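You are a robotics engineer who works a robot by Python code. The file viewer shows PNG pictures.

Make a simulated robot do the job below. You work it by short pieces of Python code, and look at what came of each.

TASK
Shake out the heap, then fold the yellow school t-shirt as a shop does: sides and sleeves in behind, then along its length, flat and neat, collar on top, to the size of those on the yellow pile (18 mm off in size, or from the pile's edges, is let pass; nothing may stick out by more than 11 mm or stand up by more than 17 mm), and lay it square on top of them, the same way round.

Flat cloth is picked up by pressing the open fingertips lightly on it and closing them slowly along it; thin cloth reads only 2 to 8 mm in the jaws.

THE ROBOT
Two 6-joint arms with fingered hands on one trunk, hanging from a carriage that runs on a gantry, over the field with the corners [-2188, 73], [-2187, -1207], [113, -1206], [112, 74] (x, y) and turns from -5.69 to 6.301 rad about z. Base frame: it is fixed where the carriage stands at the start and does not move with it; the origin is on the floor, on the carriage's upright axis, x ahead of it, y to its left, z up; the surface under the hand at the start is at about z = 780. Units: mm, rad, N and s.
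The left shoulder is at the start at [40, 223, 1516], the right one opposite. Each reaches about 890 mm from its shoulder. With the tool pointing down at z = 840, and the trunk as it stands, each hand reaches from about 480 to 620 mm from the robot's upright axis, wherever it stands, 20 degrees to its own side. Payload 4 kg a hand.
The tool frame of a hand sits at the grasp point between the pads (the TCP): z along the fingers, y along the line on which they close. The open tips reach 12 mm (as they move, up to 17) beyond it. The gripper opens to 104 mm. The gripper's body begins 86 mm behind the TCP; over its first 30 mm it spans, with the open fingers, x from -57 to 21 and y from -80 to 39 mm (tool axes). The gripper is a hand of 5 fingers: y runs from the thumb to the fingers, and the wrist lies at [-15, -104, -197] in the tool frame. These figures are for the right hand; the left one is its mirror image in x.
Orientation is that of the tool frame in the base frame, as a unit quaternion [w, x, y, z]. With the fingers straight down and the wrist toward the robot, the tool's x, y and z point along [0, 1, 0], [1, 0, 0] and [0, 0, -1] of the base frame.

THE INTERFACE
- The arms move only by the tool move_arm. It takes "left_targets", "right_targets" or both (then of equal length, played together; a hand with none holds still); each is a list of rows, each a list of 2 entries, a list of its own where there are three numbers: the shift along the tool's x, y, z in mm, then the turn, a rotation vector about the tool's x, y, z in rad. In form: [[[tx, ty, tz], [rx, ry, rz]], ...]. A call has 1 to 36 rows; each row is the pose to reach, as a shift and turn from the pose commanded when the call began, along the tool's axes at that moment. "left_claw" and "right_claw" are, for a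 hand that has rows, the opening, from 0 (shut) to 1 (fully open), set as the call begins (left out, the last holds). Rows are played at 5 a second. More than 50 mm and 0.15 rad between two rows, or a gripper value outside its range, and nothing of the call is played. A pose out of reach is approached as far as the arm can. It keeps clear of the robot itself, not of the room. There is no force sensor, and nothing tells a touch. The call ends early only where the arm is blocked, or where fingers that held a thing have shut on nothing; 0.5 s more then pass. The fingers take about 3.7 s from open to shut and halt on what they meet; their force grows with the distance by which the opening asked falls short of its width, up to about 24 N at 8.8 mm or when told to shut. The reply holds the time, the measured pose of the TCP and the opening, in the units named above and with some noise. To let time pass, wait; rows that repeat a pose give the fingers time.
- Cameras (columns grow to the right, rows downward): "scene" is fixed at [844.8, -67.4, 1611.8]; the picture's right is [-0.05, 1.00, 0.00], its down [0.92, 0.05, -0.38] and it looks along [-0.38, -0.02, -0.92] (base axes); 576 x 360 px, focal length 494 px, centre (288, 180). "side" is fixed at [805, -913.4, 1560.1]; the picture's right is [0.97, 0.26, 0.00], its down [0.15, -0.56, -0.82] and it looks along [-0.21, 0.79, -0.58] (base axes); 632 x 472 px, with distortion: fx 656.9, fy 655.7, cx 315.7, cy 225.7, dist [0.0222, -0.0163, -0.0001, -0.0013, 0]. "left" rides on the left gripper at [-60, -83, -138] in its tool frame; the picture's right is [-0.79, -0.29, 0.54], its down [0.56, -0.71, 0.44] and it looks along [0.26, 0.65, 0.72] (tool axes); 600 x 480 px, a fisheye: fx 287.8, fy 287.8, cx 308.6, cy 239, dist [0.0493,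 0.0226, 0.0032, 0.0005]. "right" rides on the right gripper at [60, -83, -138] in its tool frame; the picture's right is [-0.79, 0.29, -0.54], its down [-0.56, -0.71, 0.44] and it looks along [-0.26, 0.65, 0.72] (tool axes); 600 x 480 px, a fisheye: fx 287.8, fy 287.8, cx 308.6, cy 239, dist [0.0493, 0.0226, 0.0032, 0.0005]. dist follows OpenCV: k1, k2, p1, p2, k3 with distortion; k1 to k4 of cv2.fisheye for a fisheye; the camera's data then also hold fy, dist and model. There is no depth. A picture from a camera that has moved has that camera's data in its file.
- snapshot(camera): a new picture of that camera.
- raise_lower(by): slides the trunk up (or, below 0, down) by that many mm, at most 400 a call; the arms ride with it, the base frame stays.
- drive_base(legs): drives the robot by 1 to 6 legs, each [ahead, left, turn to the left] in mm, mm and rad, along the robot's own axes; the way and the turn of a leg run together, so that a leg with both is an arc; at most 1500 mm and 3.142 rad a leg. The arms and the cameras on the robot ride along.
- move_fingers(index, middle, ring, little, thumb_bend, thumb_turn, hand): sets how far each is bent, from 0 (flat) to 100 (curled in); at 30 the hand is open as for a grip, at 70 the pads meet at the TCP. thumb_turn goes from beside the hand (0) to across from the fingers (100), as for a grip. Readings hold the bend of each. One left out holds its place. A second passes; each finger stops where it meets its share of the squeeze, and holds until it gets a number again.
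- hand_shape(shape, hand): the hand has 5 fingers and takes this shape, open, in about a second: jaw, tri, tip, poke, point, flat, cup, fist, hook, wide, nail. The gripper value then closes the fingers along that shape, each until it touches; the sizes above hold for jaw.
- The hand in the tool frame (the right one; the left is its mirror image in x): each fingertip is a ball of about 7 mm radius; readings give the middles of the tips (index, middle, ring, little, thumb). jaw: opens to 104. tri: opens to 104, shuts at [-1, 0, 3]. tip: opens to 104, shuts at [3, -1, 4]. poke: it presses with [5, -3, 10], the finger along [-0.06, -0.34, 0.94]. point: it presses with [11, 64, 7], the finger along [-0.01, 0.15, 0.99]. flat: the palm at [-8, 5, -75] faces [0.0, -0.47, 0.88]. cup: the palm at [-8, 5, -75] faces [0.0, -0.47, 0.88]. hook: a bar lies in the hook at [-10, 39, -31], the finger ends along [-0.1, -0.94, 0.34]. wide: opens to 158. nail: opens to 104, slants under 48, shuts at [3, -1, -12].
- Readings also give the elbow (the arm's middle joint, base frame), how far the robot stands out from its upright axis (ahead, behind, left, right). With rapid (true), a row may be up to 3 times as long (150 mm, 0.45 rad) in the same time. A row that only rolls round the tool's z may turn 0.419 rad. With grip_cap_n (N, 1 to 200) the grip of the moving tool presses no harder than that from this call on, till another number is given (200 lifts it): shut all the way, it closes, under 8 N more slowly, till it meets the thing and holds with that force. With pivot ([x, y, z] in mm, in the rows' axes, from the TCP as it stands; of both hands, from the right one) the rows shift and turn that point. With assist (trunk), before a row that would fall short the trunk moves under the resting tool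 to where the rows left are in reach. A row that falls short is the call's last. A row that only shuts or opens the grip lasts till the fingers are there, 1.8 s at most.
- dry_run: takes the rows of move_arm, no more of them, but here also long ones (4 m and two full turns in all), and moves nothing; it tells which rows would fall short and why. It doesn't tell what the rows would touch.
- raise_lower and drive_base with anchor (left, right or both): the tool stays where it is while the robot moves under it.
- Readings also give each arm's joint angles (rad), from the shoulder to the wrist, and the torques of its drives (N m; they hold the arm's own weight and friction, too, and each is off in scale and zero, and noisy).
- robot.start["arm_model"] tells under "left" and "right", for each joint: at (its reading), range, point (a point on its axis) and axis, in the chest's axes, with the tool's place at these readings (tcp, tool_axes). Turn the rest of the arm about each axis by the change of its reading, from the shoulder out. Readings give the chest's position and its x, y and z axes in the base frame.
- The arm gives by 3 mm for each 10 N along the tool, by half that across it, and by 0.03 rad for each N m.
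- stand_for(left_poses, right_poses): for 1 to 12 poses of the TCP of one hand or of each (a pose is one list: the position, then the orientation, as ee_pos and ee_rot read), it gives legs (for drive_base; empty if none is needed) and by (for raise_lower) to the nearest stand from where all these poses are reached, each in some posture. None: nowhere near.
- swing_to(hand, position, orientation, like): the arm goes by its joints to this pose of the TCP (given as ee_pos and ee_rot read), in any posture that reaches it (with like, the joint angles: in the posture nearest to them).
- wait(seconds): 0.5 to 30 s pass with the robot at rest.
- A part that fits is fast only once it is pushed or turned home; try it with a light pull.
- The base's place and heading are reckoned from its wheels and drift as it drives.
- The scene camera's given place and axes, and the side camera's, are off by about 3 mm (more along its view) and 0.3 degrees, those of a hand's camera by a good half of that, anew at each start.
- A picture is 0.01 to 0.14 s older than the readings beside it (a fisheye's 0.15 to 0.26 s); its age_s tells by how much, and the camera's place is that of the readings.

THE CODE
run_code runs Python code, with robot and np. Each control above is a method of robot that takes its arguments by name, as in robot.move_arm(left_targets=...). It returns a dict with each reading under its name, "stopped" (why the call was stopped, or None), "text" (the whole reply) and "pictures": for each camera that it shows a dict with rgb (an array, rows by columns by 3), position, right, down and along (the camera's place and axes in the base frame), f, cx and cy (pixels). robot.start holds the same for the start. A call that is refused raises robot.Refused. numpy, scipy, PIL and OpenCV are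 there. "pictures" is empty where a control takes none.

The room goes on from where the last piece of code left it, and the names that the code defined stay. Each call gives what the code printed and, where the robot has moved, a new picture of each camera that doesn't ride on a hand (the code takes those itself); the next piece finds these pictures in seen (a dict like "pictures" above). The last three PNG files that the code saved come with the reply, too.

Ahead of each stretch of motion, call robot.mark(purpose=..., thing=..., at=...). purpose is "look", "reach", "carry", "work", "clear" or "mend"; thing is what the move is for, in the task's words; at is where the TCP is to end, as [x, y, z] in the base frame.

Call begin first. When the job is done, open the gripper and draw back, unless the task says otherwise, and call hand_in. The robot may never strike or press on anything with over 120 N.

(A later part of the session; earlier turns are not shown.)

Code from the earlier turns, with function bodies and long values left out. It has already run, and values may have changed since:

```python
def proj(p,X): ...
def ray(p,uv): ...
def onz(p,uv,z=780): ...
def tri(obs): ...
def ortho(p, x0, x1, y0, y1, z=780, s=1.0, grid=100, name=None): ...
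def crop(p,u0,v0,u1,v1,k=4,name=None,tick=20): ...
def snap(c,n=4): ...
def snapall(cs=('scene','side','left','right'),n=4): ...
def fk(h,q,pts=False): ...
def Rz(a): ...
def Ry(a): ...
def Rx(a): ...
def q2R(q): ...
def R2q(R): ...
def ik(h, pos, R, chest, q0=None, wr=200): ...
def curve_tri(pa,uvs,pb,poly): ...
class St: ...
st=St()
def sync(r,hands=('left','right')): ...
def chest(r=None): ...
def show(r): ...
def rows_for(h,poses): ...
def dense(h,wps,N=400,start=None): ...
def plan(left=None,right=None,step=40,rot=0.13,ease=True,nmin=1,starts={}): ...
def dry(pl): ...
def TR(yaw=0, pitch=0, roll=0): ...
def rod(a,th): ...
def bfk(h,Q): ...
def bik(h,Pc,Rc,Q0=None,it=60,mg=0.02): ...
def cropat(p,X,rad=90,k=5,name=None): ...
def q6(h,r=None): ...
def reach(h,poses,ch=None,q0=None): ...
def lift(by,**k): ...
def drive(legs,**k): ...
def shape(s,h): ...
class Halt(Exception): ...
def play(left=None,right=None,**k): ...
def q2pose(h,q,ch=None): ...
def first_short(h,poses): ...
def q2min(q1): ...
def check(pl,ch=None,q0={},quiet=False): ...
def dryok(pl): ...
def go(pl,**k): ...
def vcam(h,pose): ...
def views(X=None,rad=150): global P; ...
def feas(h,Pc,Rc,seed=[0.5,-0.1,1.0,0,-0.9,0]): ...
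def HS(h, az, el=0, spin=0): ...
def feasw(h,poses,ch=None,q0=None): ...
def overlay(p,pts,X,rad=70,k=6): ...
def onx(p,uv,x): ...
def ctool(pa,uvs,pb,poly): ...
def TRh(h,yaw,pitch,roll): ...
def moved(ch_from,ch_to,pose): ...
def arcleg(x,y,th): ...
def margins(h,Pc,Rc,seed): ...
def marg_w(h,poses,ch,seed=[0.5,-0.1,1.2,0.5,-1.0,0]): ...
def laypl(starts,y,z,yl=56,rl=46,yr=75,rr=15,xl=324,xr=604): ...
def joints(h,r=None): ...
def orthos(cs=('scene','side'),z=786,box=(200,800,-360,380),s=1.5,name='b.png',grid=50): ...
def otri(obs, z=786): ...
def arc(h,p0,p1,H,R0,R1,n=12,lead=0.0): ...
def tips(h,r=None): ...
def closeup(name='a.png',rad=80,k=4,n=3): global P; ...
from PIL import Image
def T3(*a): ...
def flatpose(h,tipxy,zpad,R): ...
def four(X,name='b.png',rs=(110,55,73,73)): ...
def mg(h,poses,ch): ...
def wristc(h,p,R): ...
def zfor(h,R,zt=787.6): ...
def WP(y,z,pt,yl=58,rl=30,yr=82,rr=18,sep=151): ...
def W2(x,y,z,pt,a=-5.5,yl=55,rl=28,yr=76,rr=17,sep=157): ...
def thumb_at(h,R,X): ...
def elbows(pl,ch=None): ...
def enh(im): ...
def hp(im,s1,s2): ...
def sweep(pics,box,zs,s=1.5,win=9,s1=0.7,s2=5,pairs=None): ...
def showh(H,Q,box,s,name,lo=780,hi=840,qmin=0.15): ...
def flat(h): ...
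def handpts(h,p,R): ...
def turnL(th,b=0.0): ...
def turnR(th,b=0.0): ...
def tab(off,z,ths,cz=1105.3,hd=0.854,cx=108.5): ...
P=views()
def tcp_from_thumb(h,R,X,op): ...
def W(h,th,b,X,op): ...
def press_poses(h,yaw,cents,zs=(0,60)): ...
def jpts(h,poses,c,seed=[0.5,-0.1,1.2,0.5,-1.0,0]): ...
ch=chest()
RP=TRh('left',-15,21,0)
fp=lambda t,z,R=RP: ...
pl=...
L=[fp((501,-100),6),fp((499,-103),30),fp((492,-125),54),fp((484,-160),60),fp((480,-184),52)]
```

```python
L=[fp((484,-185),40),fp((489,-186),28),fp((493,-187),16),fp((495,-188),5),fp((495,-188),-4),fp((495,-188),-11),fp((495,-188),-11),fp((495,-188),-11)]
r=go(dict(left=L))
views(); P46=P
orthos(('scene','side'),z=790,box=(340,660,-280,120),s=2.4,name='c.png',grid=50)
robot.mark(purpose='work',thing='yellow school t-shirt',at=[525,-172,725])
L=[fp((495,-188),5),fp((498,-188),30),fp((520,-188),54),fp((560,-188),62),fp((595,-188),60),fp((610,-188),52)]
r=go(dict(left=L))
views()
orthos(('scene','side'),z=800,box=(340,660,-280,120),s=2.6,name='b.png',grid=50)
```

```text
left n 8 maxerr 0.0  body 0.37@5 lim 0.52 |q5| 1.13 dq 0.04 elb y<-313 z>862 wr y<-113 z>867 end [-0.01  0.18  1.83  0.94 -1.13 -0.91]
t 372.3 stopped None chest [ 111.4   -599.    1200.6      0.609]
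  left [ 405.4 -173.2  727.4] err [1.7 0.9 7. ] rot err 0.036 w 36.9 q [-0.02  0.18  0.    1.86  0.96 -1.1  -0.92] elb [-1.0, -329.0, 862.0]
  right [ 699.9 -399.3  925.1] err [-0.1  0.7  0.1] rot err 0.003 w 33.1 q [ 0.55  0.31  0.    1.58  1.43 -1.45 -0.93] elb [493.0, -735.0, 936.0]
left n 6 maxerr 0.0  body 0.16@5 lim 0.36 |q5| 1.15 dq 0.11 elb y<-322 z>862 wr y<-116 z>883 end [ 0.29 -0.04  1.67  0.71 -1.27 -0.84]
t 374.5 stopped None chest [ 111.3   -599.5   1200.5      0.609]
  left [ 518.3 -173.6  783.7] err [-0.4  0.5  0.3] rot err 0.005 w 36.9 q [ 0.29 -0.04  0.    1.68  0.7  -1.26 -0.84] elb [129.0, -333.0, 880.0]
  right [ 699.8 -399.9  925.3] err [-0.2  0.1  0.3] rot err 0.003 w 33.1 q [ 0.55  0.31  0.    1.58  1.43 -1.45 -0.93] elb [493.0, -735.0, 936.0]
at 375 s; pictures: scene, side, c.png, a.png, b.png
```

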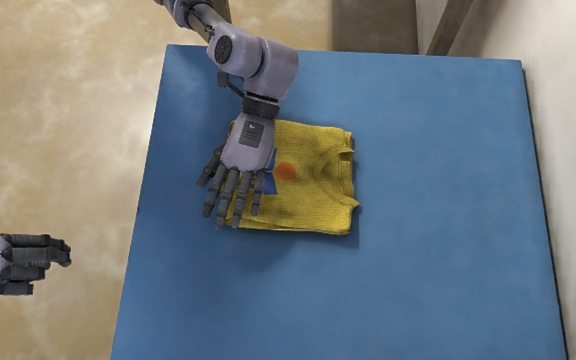

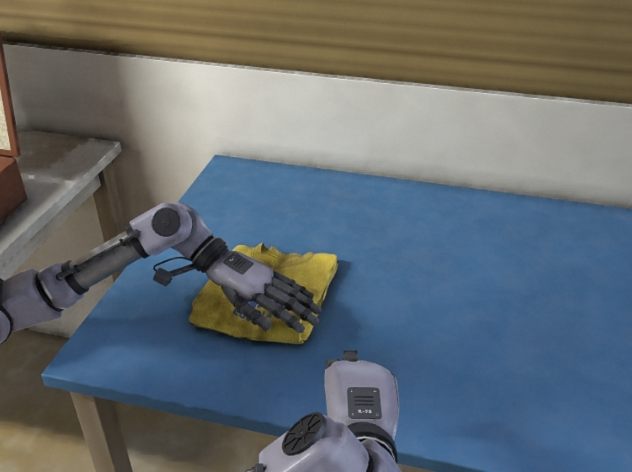

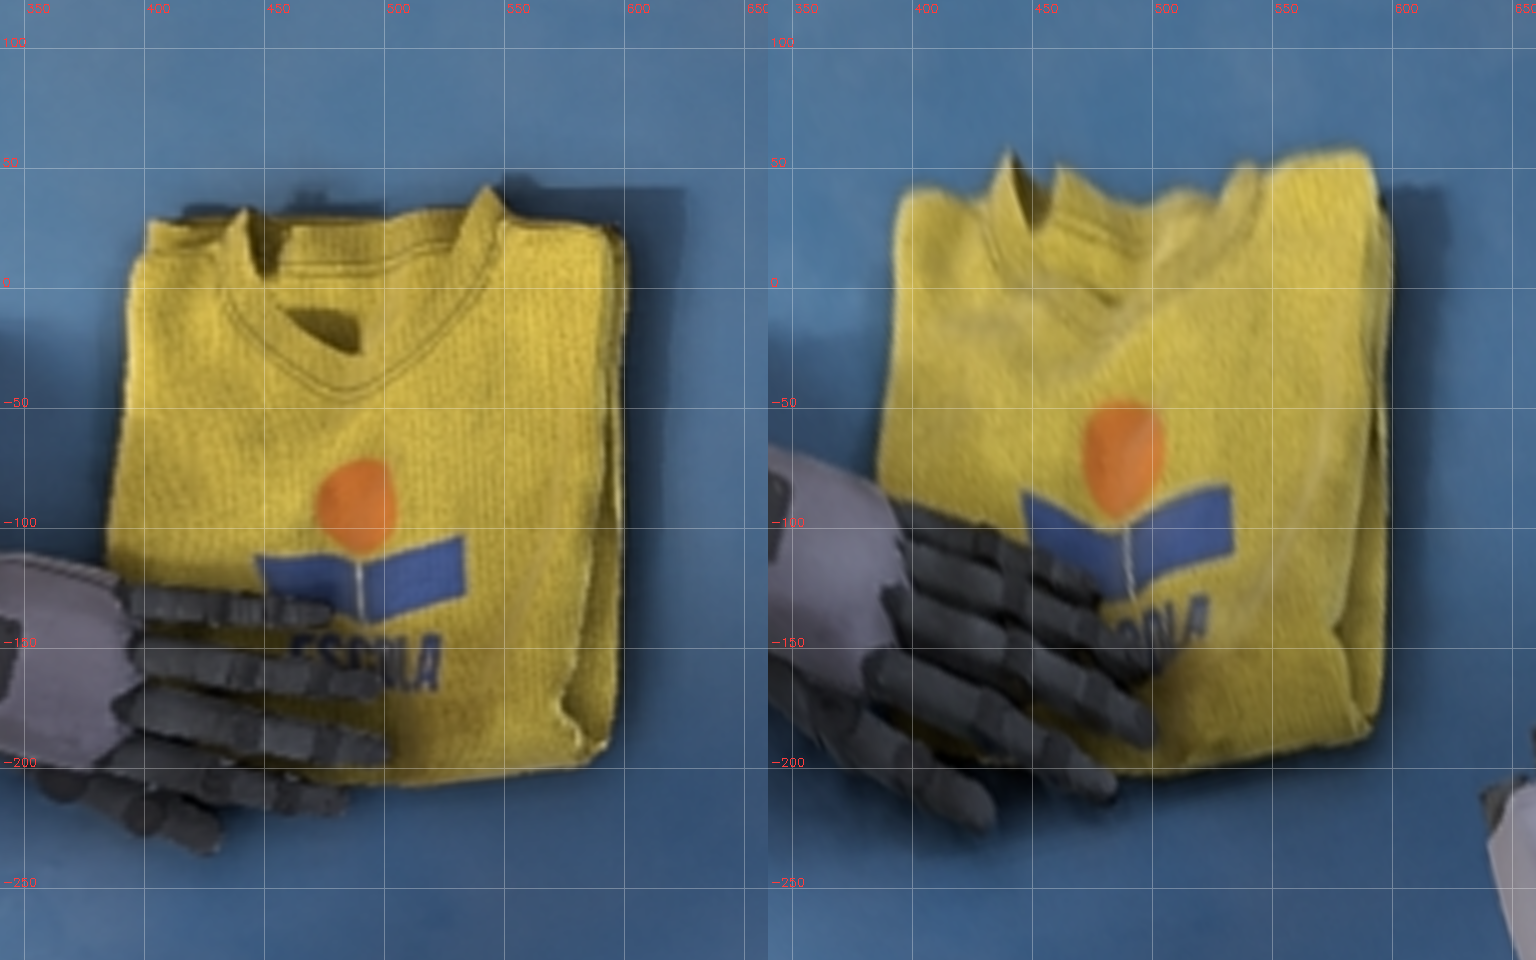

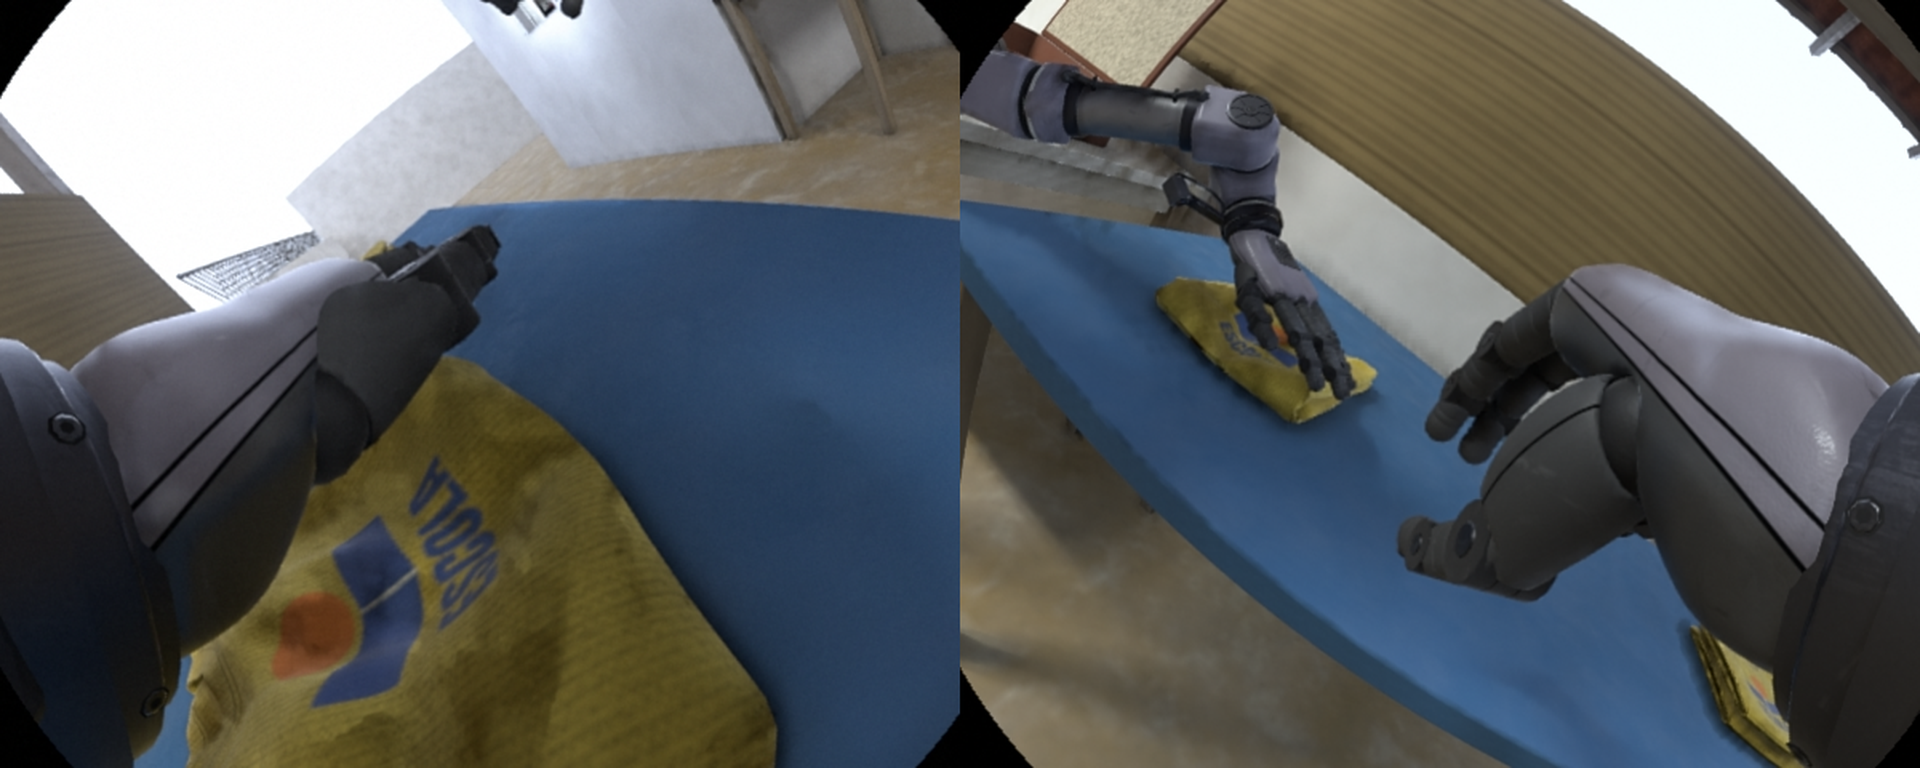

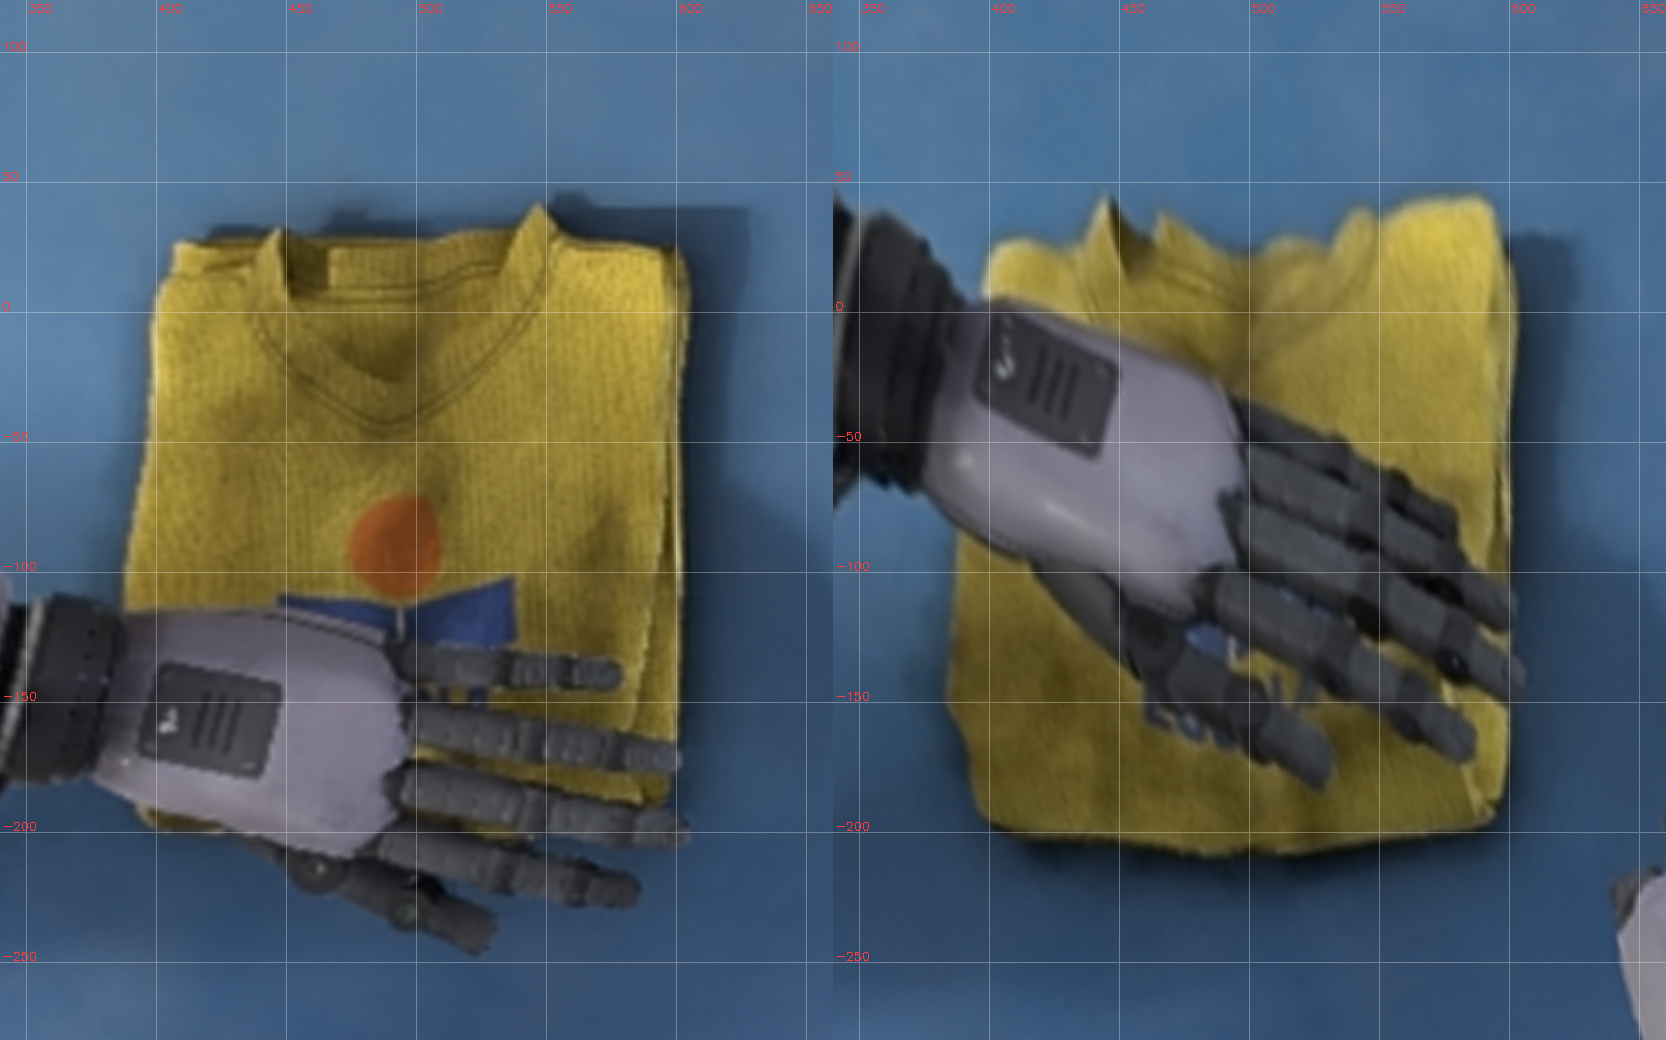

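```python
L=[fp((606,-184),41),fp((606,-182),29),fp((610,-182),16),fp((612,-183),5),fp((612,-183),-4),fp((612,-183),-11),fp((612,-183),-11),fp((612,-183),-11),fp((612,-183),-11)]
r=go(dict(left=L))
views(); P47=P
orthos(('scene','side'),z=790,box=(340,660,-280,120),s=2.4,name='c.png',grid=50)
robot.mark(purpose='work',thing='yellow school t-shirt',at=[510,-20,725])
L=[fp((612,-183),5),fp((612,-180),30),fp((610,-160),54),fp((606,-118),62),fp((600,-75),62),fp((597,-45),58),fp((596,-35),50)]
r=go(dict(left=L))
views()
orthos(('scene','side'),z=800,box=(340,660,-280,120),s=2.6,name='b.png',grid=50)
```

```text
left n 9 maxerr 0.0  body 0.17@0 lim 0.38 |q5| 1.12 dq 0.05 elb y<-327 z>878 wr y<-110 z>867 end [ 0.29 -0.02  1.48  0.78 -1.12 -0.98]
t 376.7 stopped None chest [ 111.9   -599.2   1200.5      0.609]
  left [ 522.6 -167.7  726.5] err [1.9 1.4 6.1] rot err 0.027 w 36.9 q [ 0.28 -0.02  0.    1.5   0.79 -1.11 -0.99] elb [123.0, -329.0, 878.0]
  right [ 700.5 -399.5  925.5] err [0.5 0.5 0.5] rot err 0.003 w 33.1 q [ 0.55  0.31  0.    1.58  1.43 -1.45 -0.93] elb [493.0, -735.0, 936.0]
left n 7 maxerr 0.0  body 0.17@0 lim 0.38 |q5| 1.16 dq 0.13 elb y<-205 z>879 wr y<37 z>883 end [ 0.56  0.26  1.21  1.06 -1.2  -1.03]
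t 378.6 stopped None chest [ 111.3   -599.7   1200.5      0.609]
  left [503.3 -20.8 781.5] err [-1.4  0.3  0.1] rot err 0.004 w 36.9 q [ 0.56  0.26  0.    1.22  1.06 -1.2  -1.03] elb [133.0, -205.0, 935.0]
  right [ 699.8 -400.2  925.2] err [-0.2 -0.2  0.2] rot err 0.003 w 33.1 q [ 0.55  0.31  0.    1.58  1.43 -1.45 -0.93] elb [493.0, -735.0, 936.0]
at 379 s; pictures: scene, side, c.png, a.png, b.png
```

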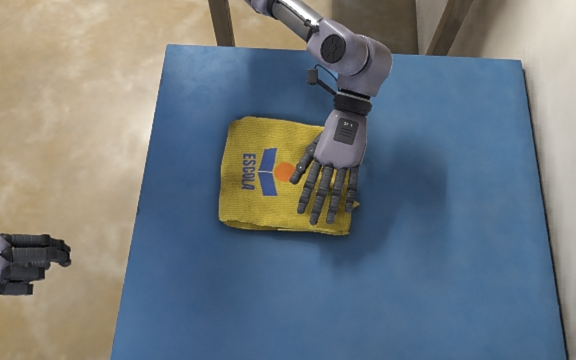

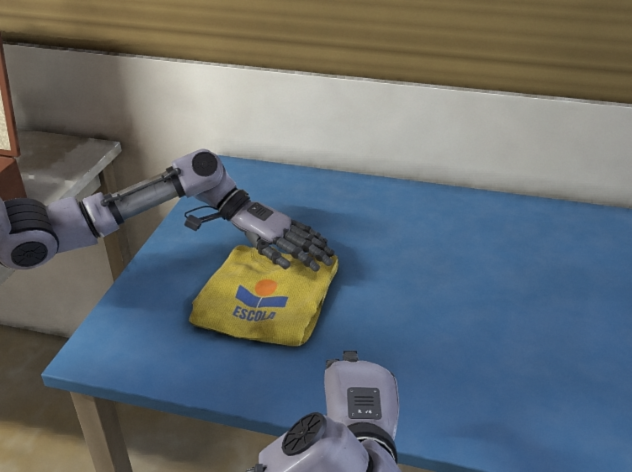

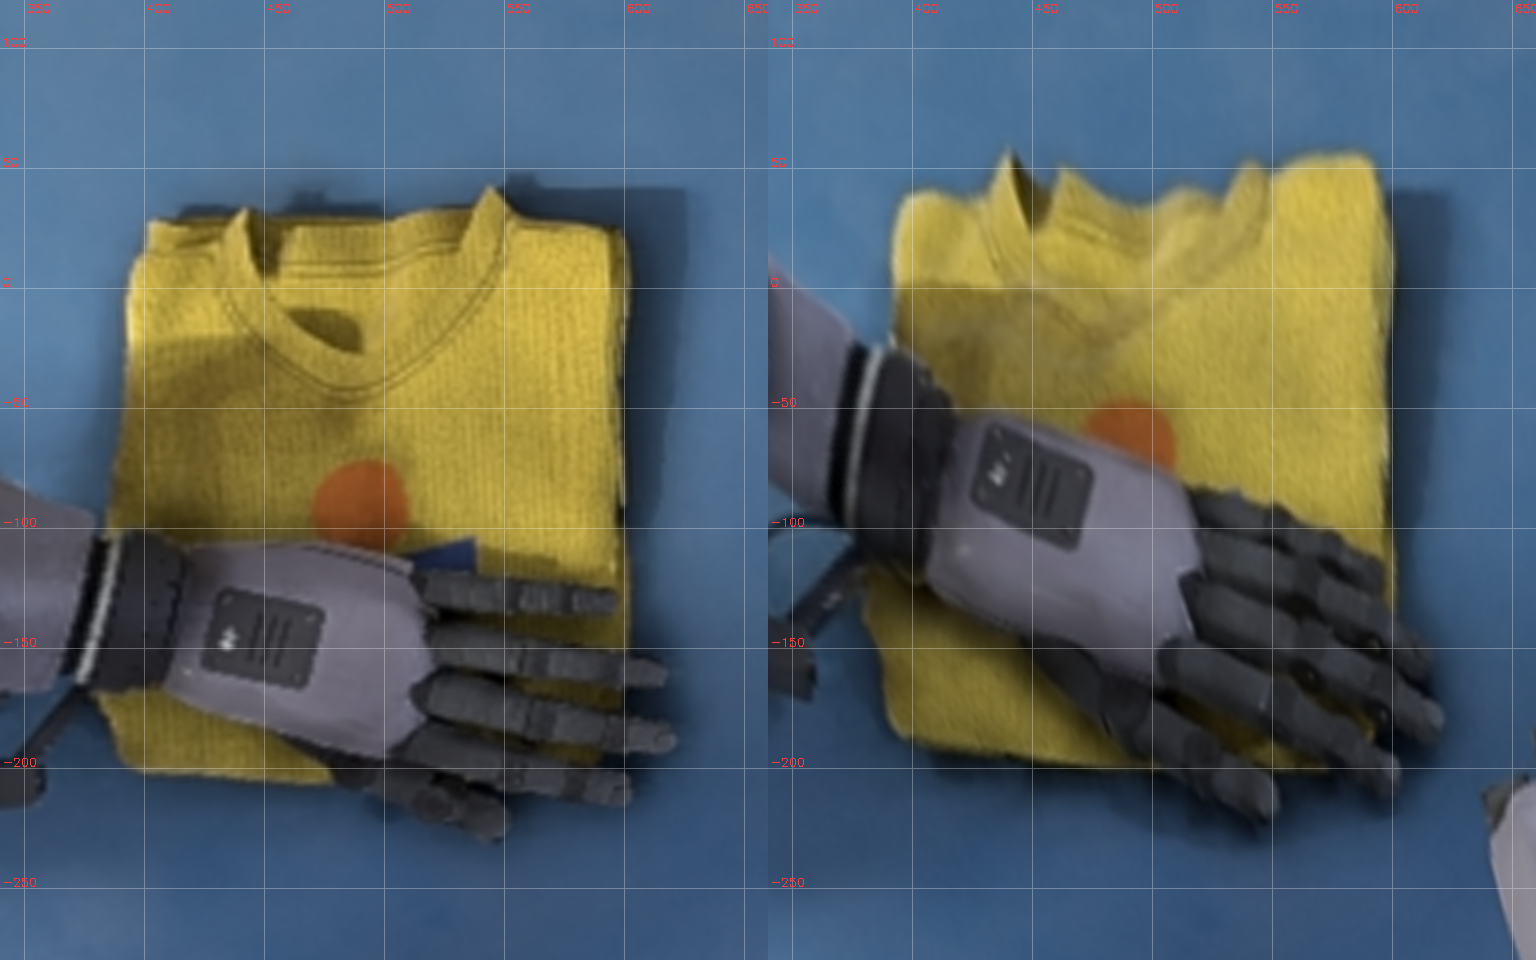

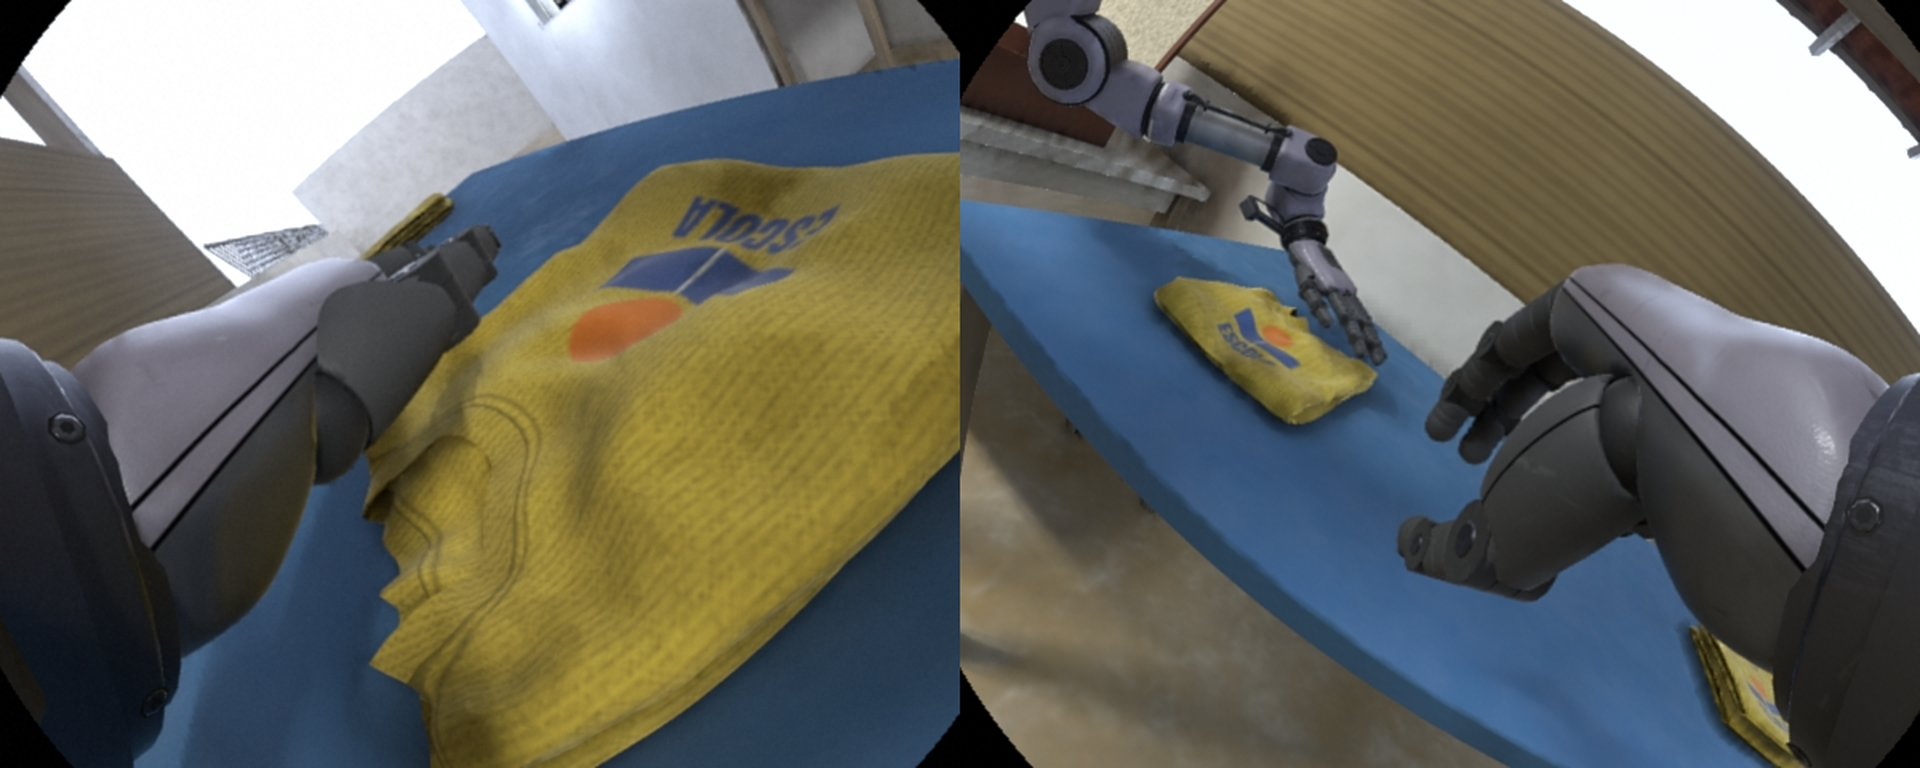

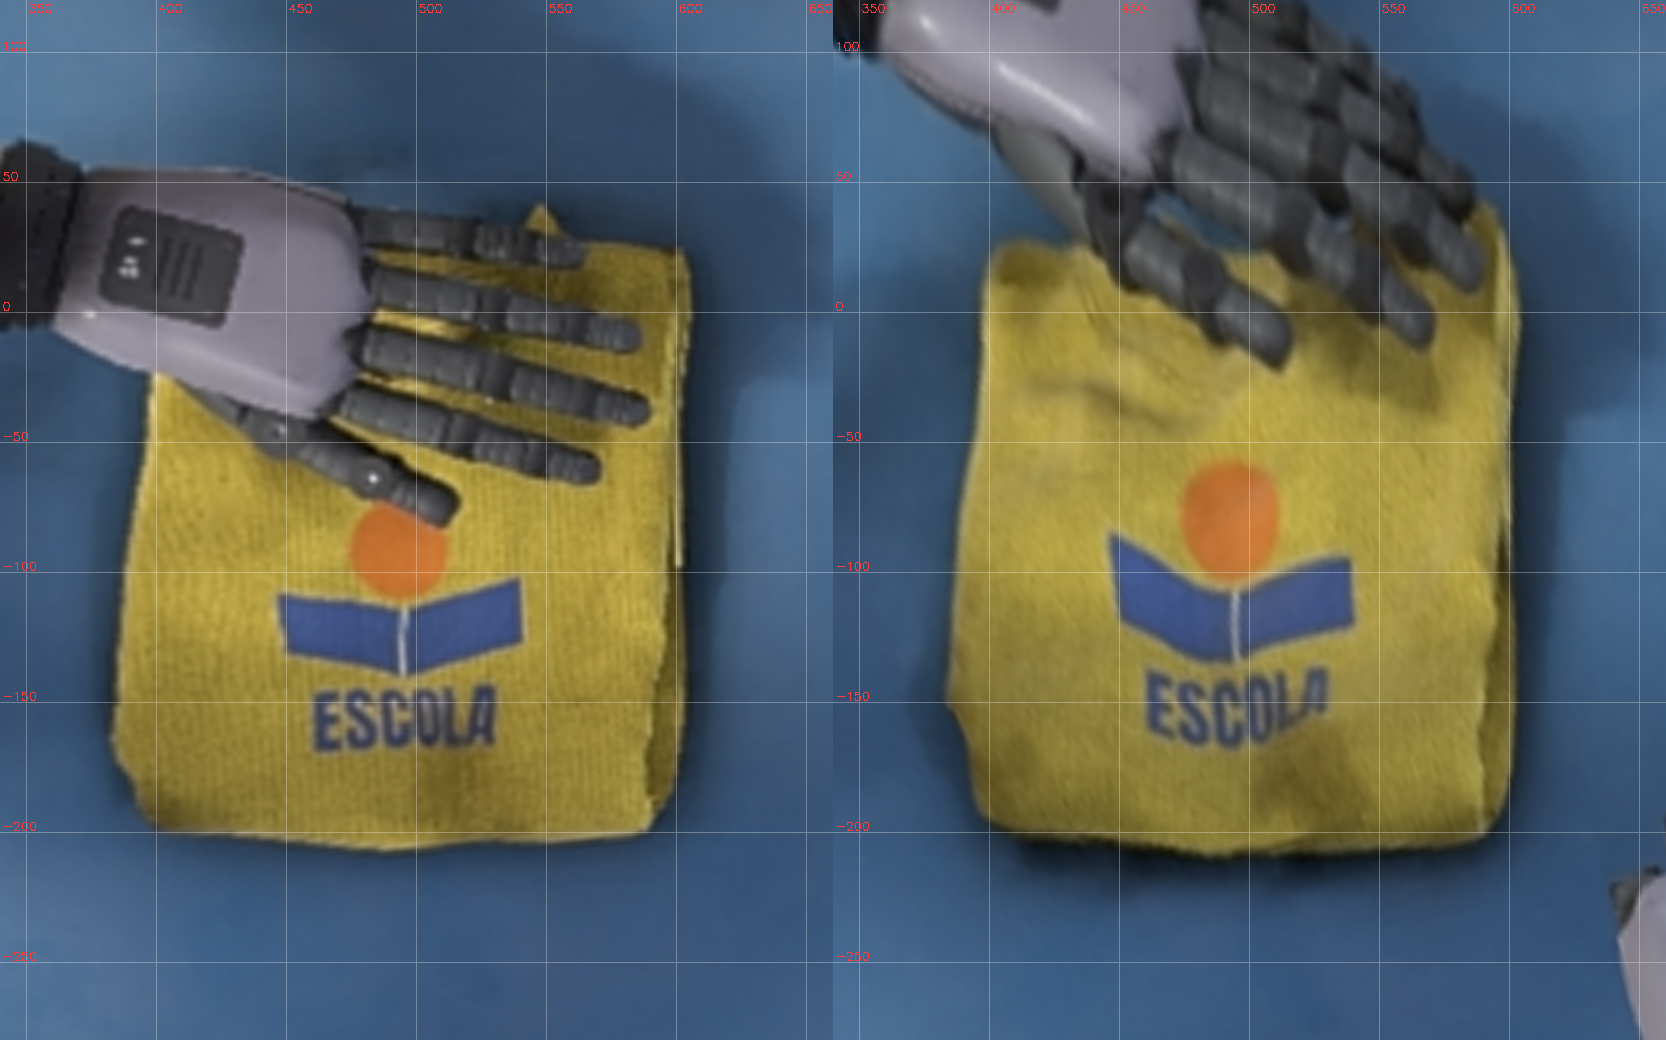

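```python
L=[fp((594,-33),38),fp((593,-33),24),fp((593,-33),10),fp((593,-33),-2),fp((593,-33),-11),fp((593,-33),-11),fp((593,-33),-11),fp((593,-33),-11)]
r=go(dict(left=L))
L=[fp((593,-33),5),fp((591,-30),32),fp((580,-15),62),fp((555,10),85),fp((525,35),95),fp((505,50),98)]
r=go(dict(left=L))
views(); P48=P
orthos(('scene','side'),z=805,box=(340,660,-280,120),s=2.6,name='b.png',grid=50)
Image.fromarray(np.asarray(cropat(P['right'],np.array([500,-90,800.]),90,8))).save('c.png')
```

```text
left n 8 maxerr 0.0  body 0.53@3 lim 0.64 |q5| 1.11 dq 0.06 elb y<-203 z>937 wr y<39 z>867 end [ 0.6   0.24  0.97  1.13 -1.11 -1.24]
t 380.3 stopped None chest [ 111.9   -598.8   1200.5      0.609]
  left [504.  -17.  729.8] err [2.3 2.1 9.4] rot err 0.036 w 37.2 q [ 0.59  0.26  0.    1.    1.17 -1.1  -1.24] elb [140.0, -202.0, 941.1]
  right [ 700.5 -399.   925.2] err [0.5 1.  0.2] rot err 0.003 w 33.1 q [ 0.55  0.31  0.    1.58  1.43 -1.45 -0.93] elb [493.0, -735.0, 936.0]
left n 6 maxerr 0.0  body 0.53@0 lim 0.65 |q5| 1.14 dq 0.10 elb y<-142 z>937 wr y<122 z>883 end [ 0.58  0.53  1.21  1.33 -1.3  -1.06]
t 382.0 stopped None chest [ 111.4   -599.7   1200.5      0.609]
  left [412.6  64.6 829.7] err [-1.1  0.7  0.3] rot err 0.004 w 36.9 q [ 0.58  0.54  0.    1.21  1.33 -1.3  -1.06] elb [70.0, -143.0, 969.0]
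  right [ 700.  -400.2  925.3] err [ 0.  -0.2  0.3] rot err 0.003 w 33.1 q [ 0.55  0.31  0.    1.58  1.43 -1.45 -0.93] elb [493.0, -735.0, 936.0]
at 382 s; pictures: scene, side, a.png, b.png, c.png
```

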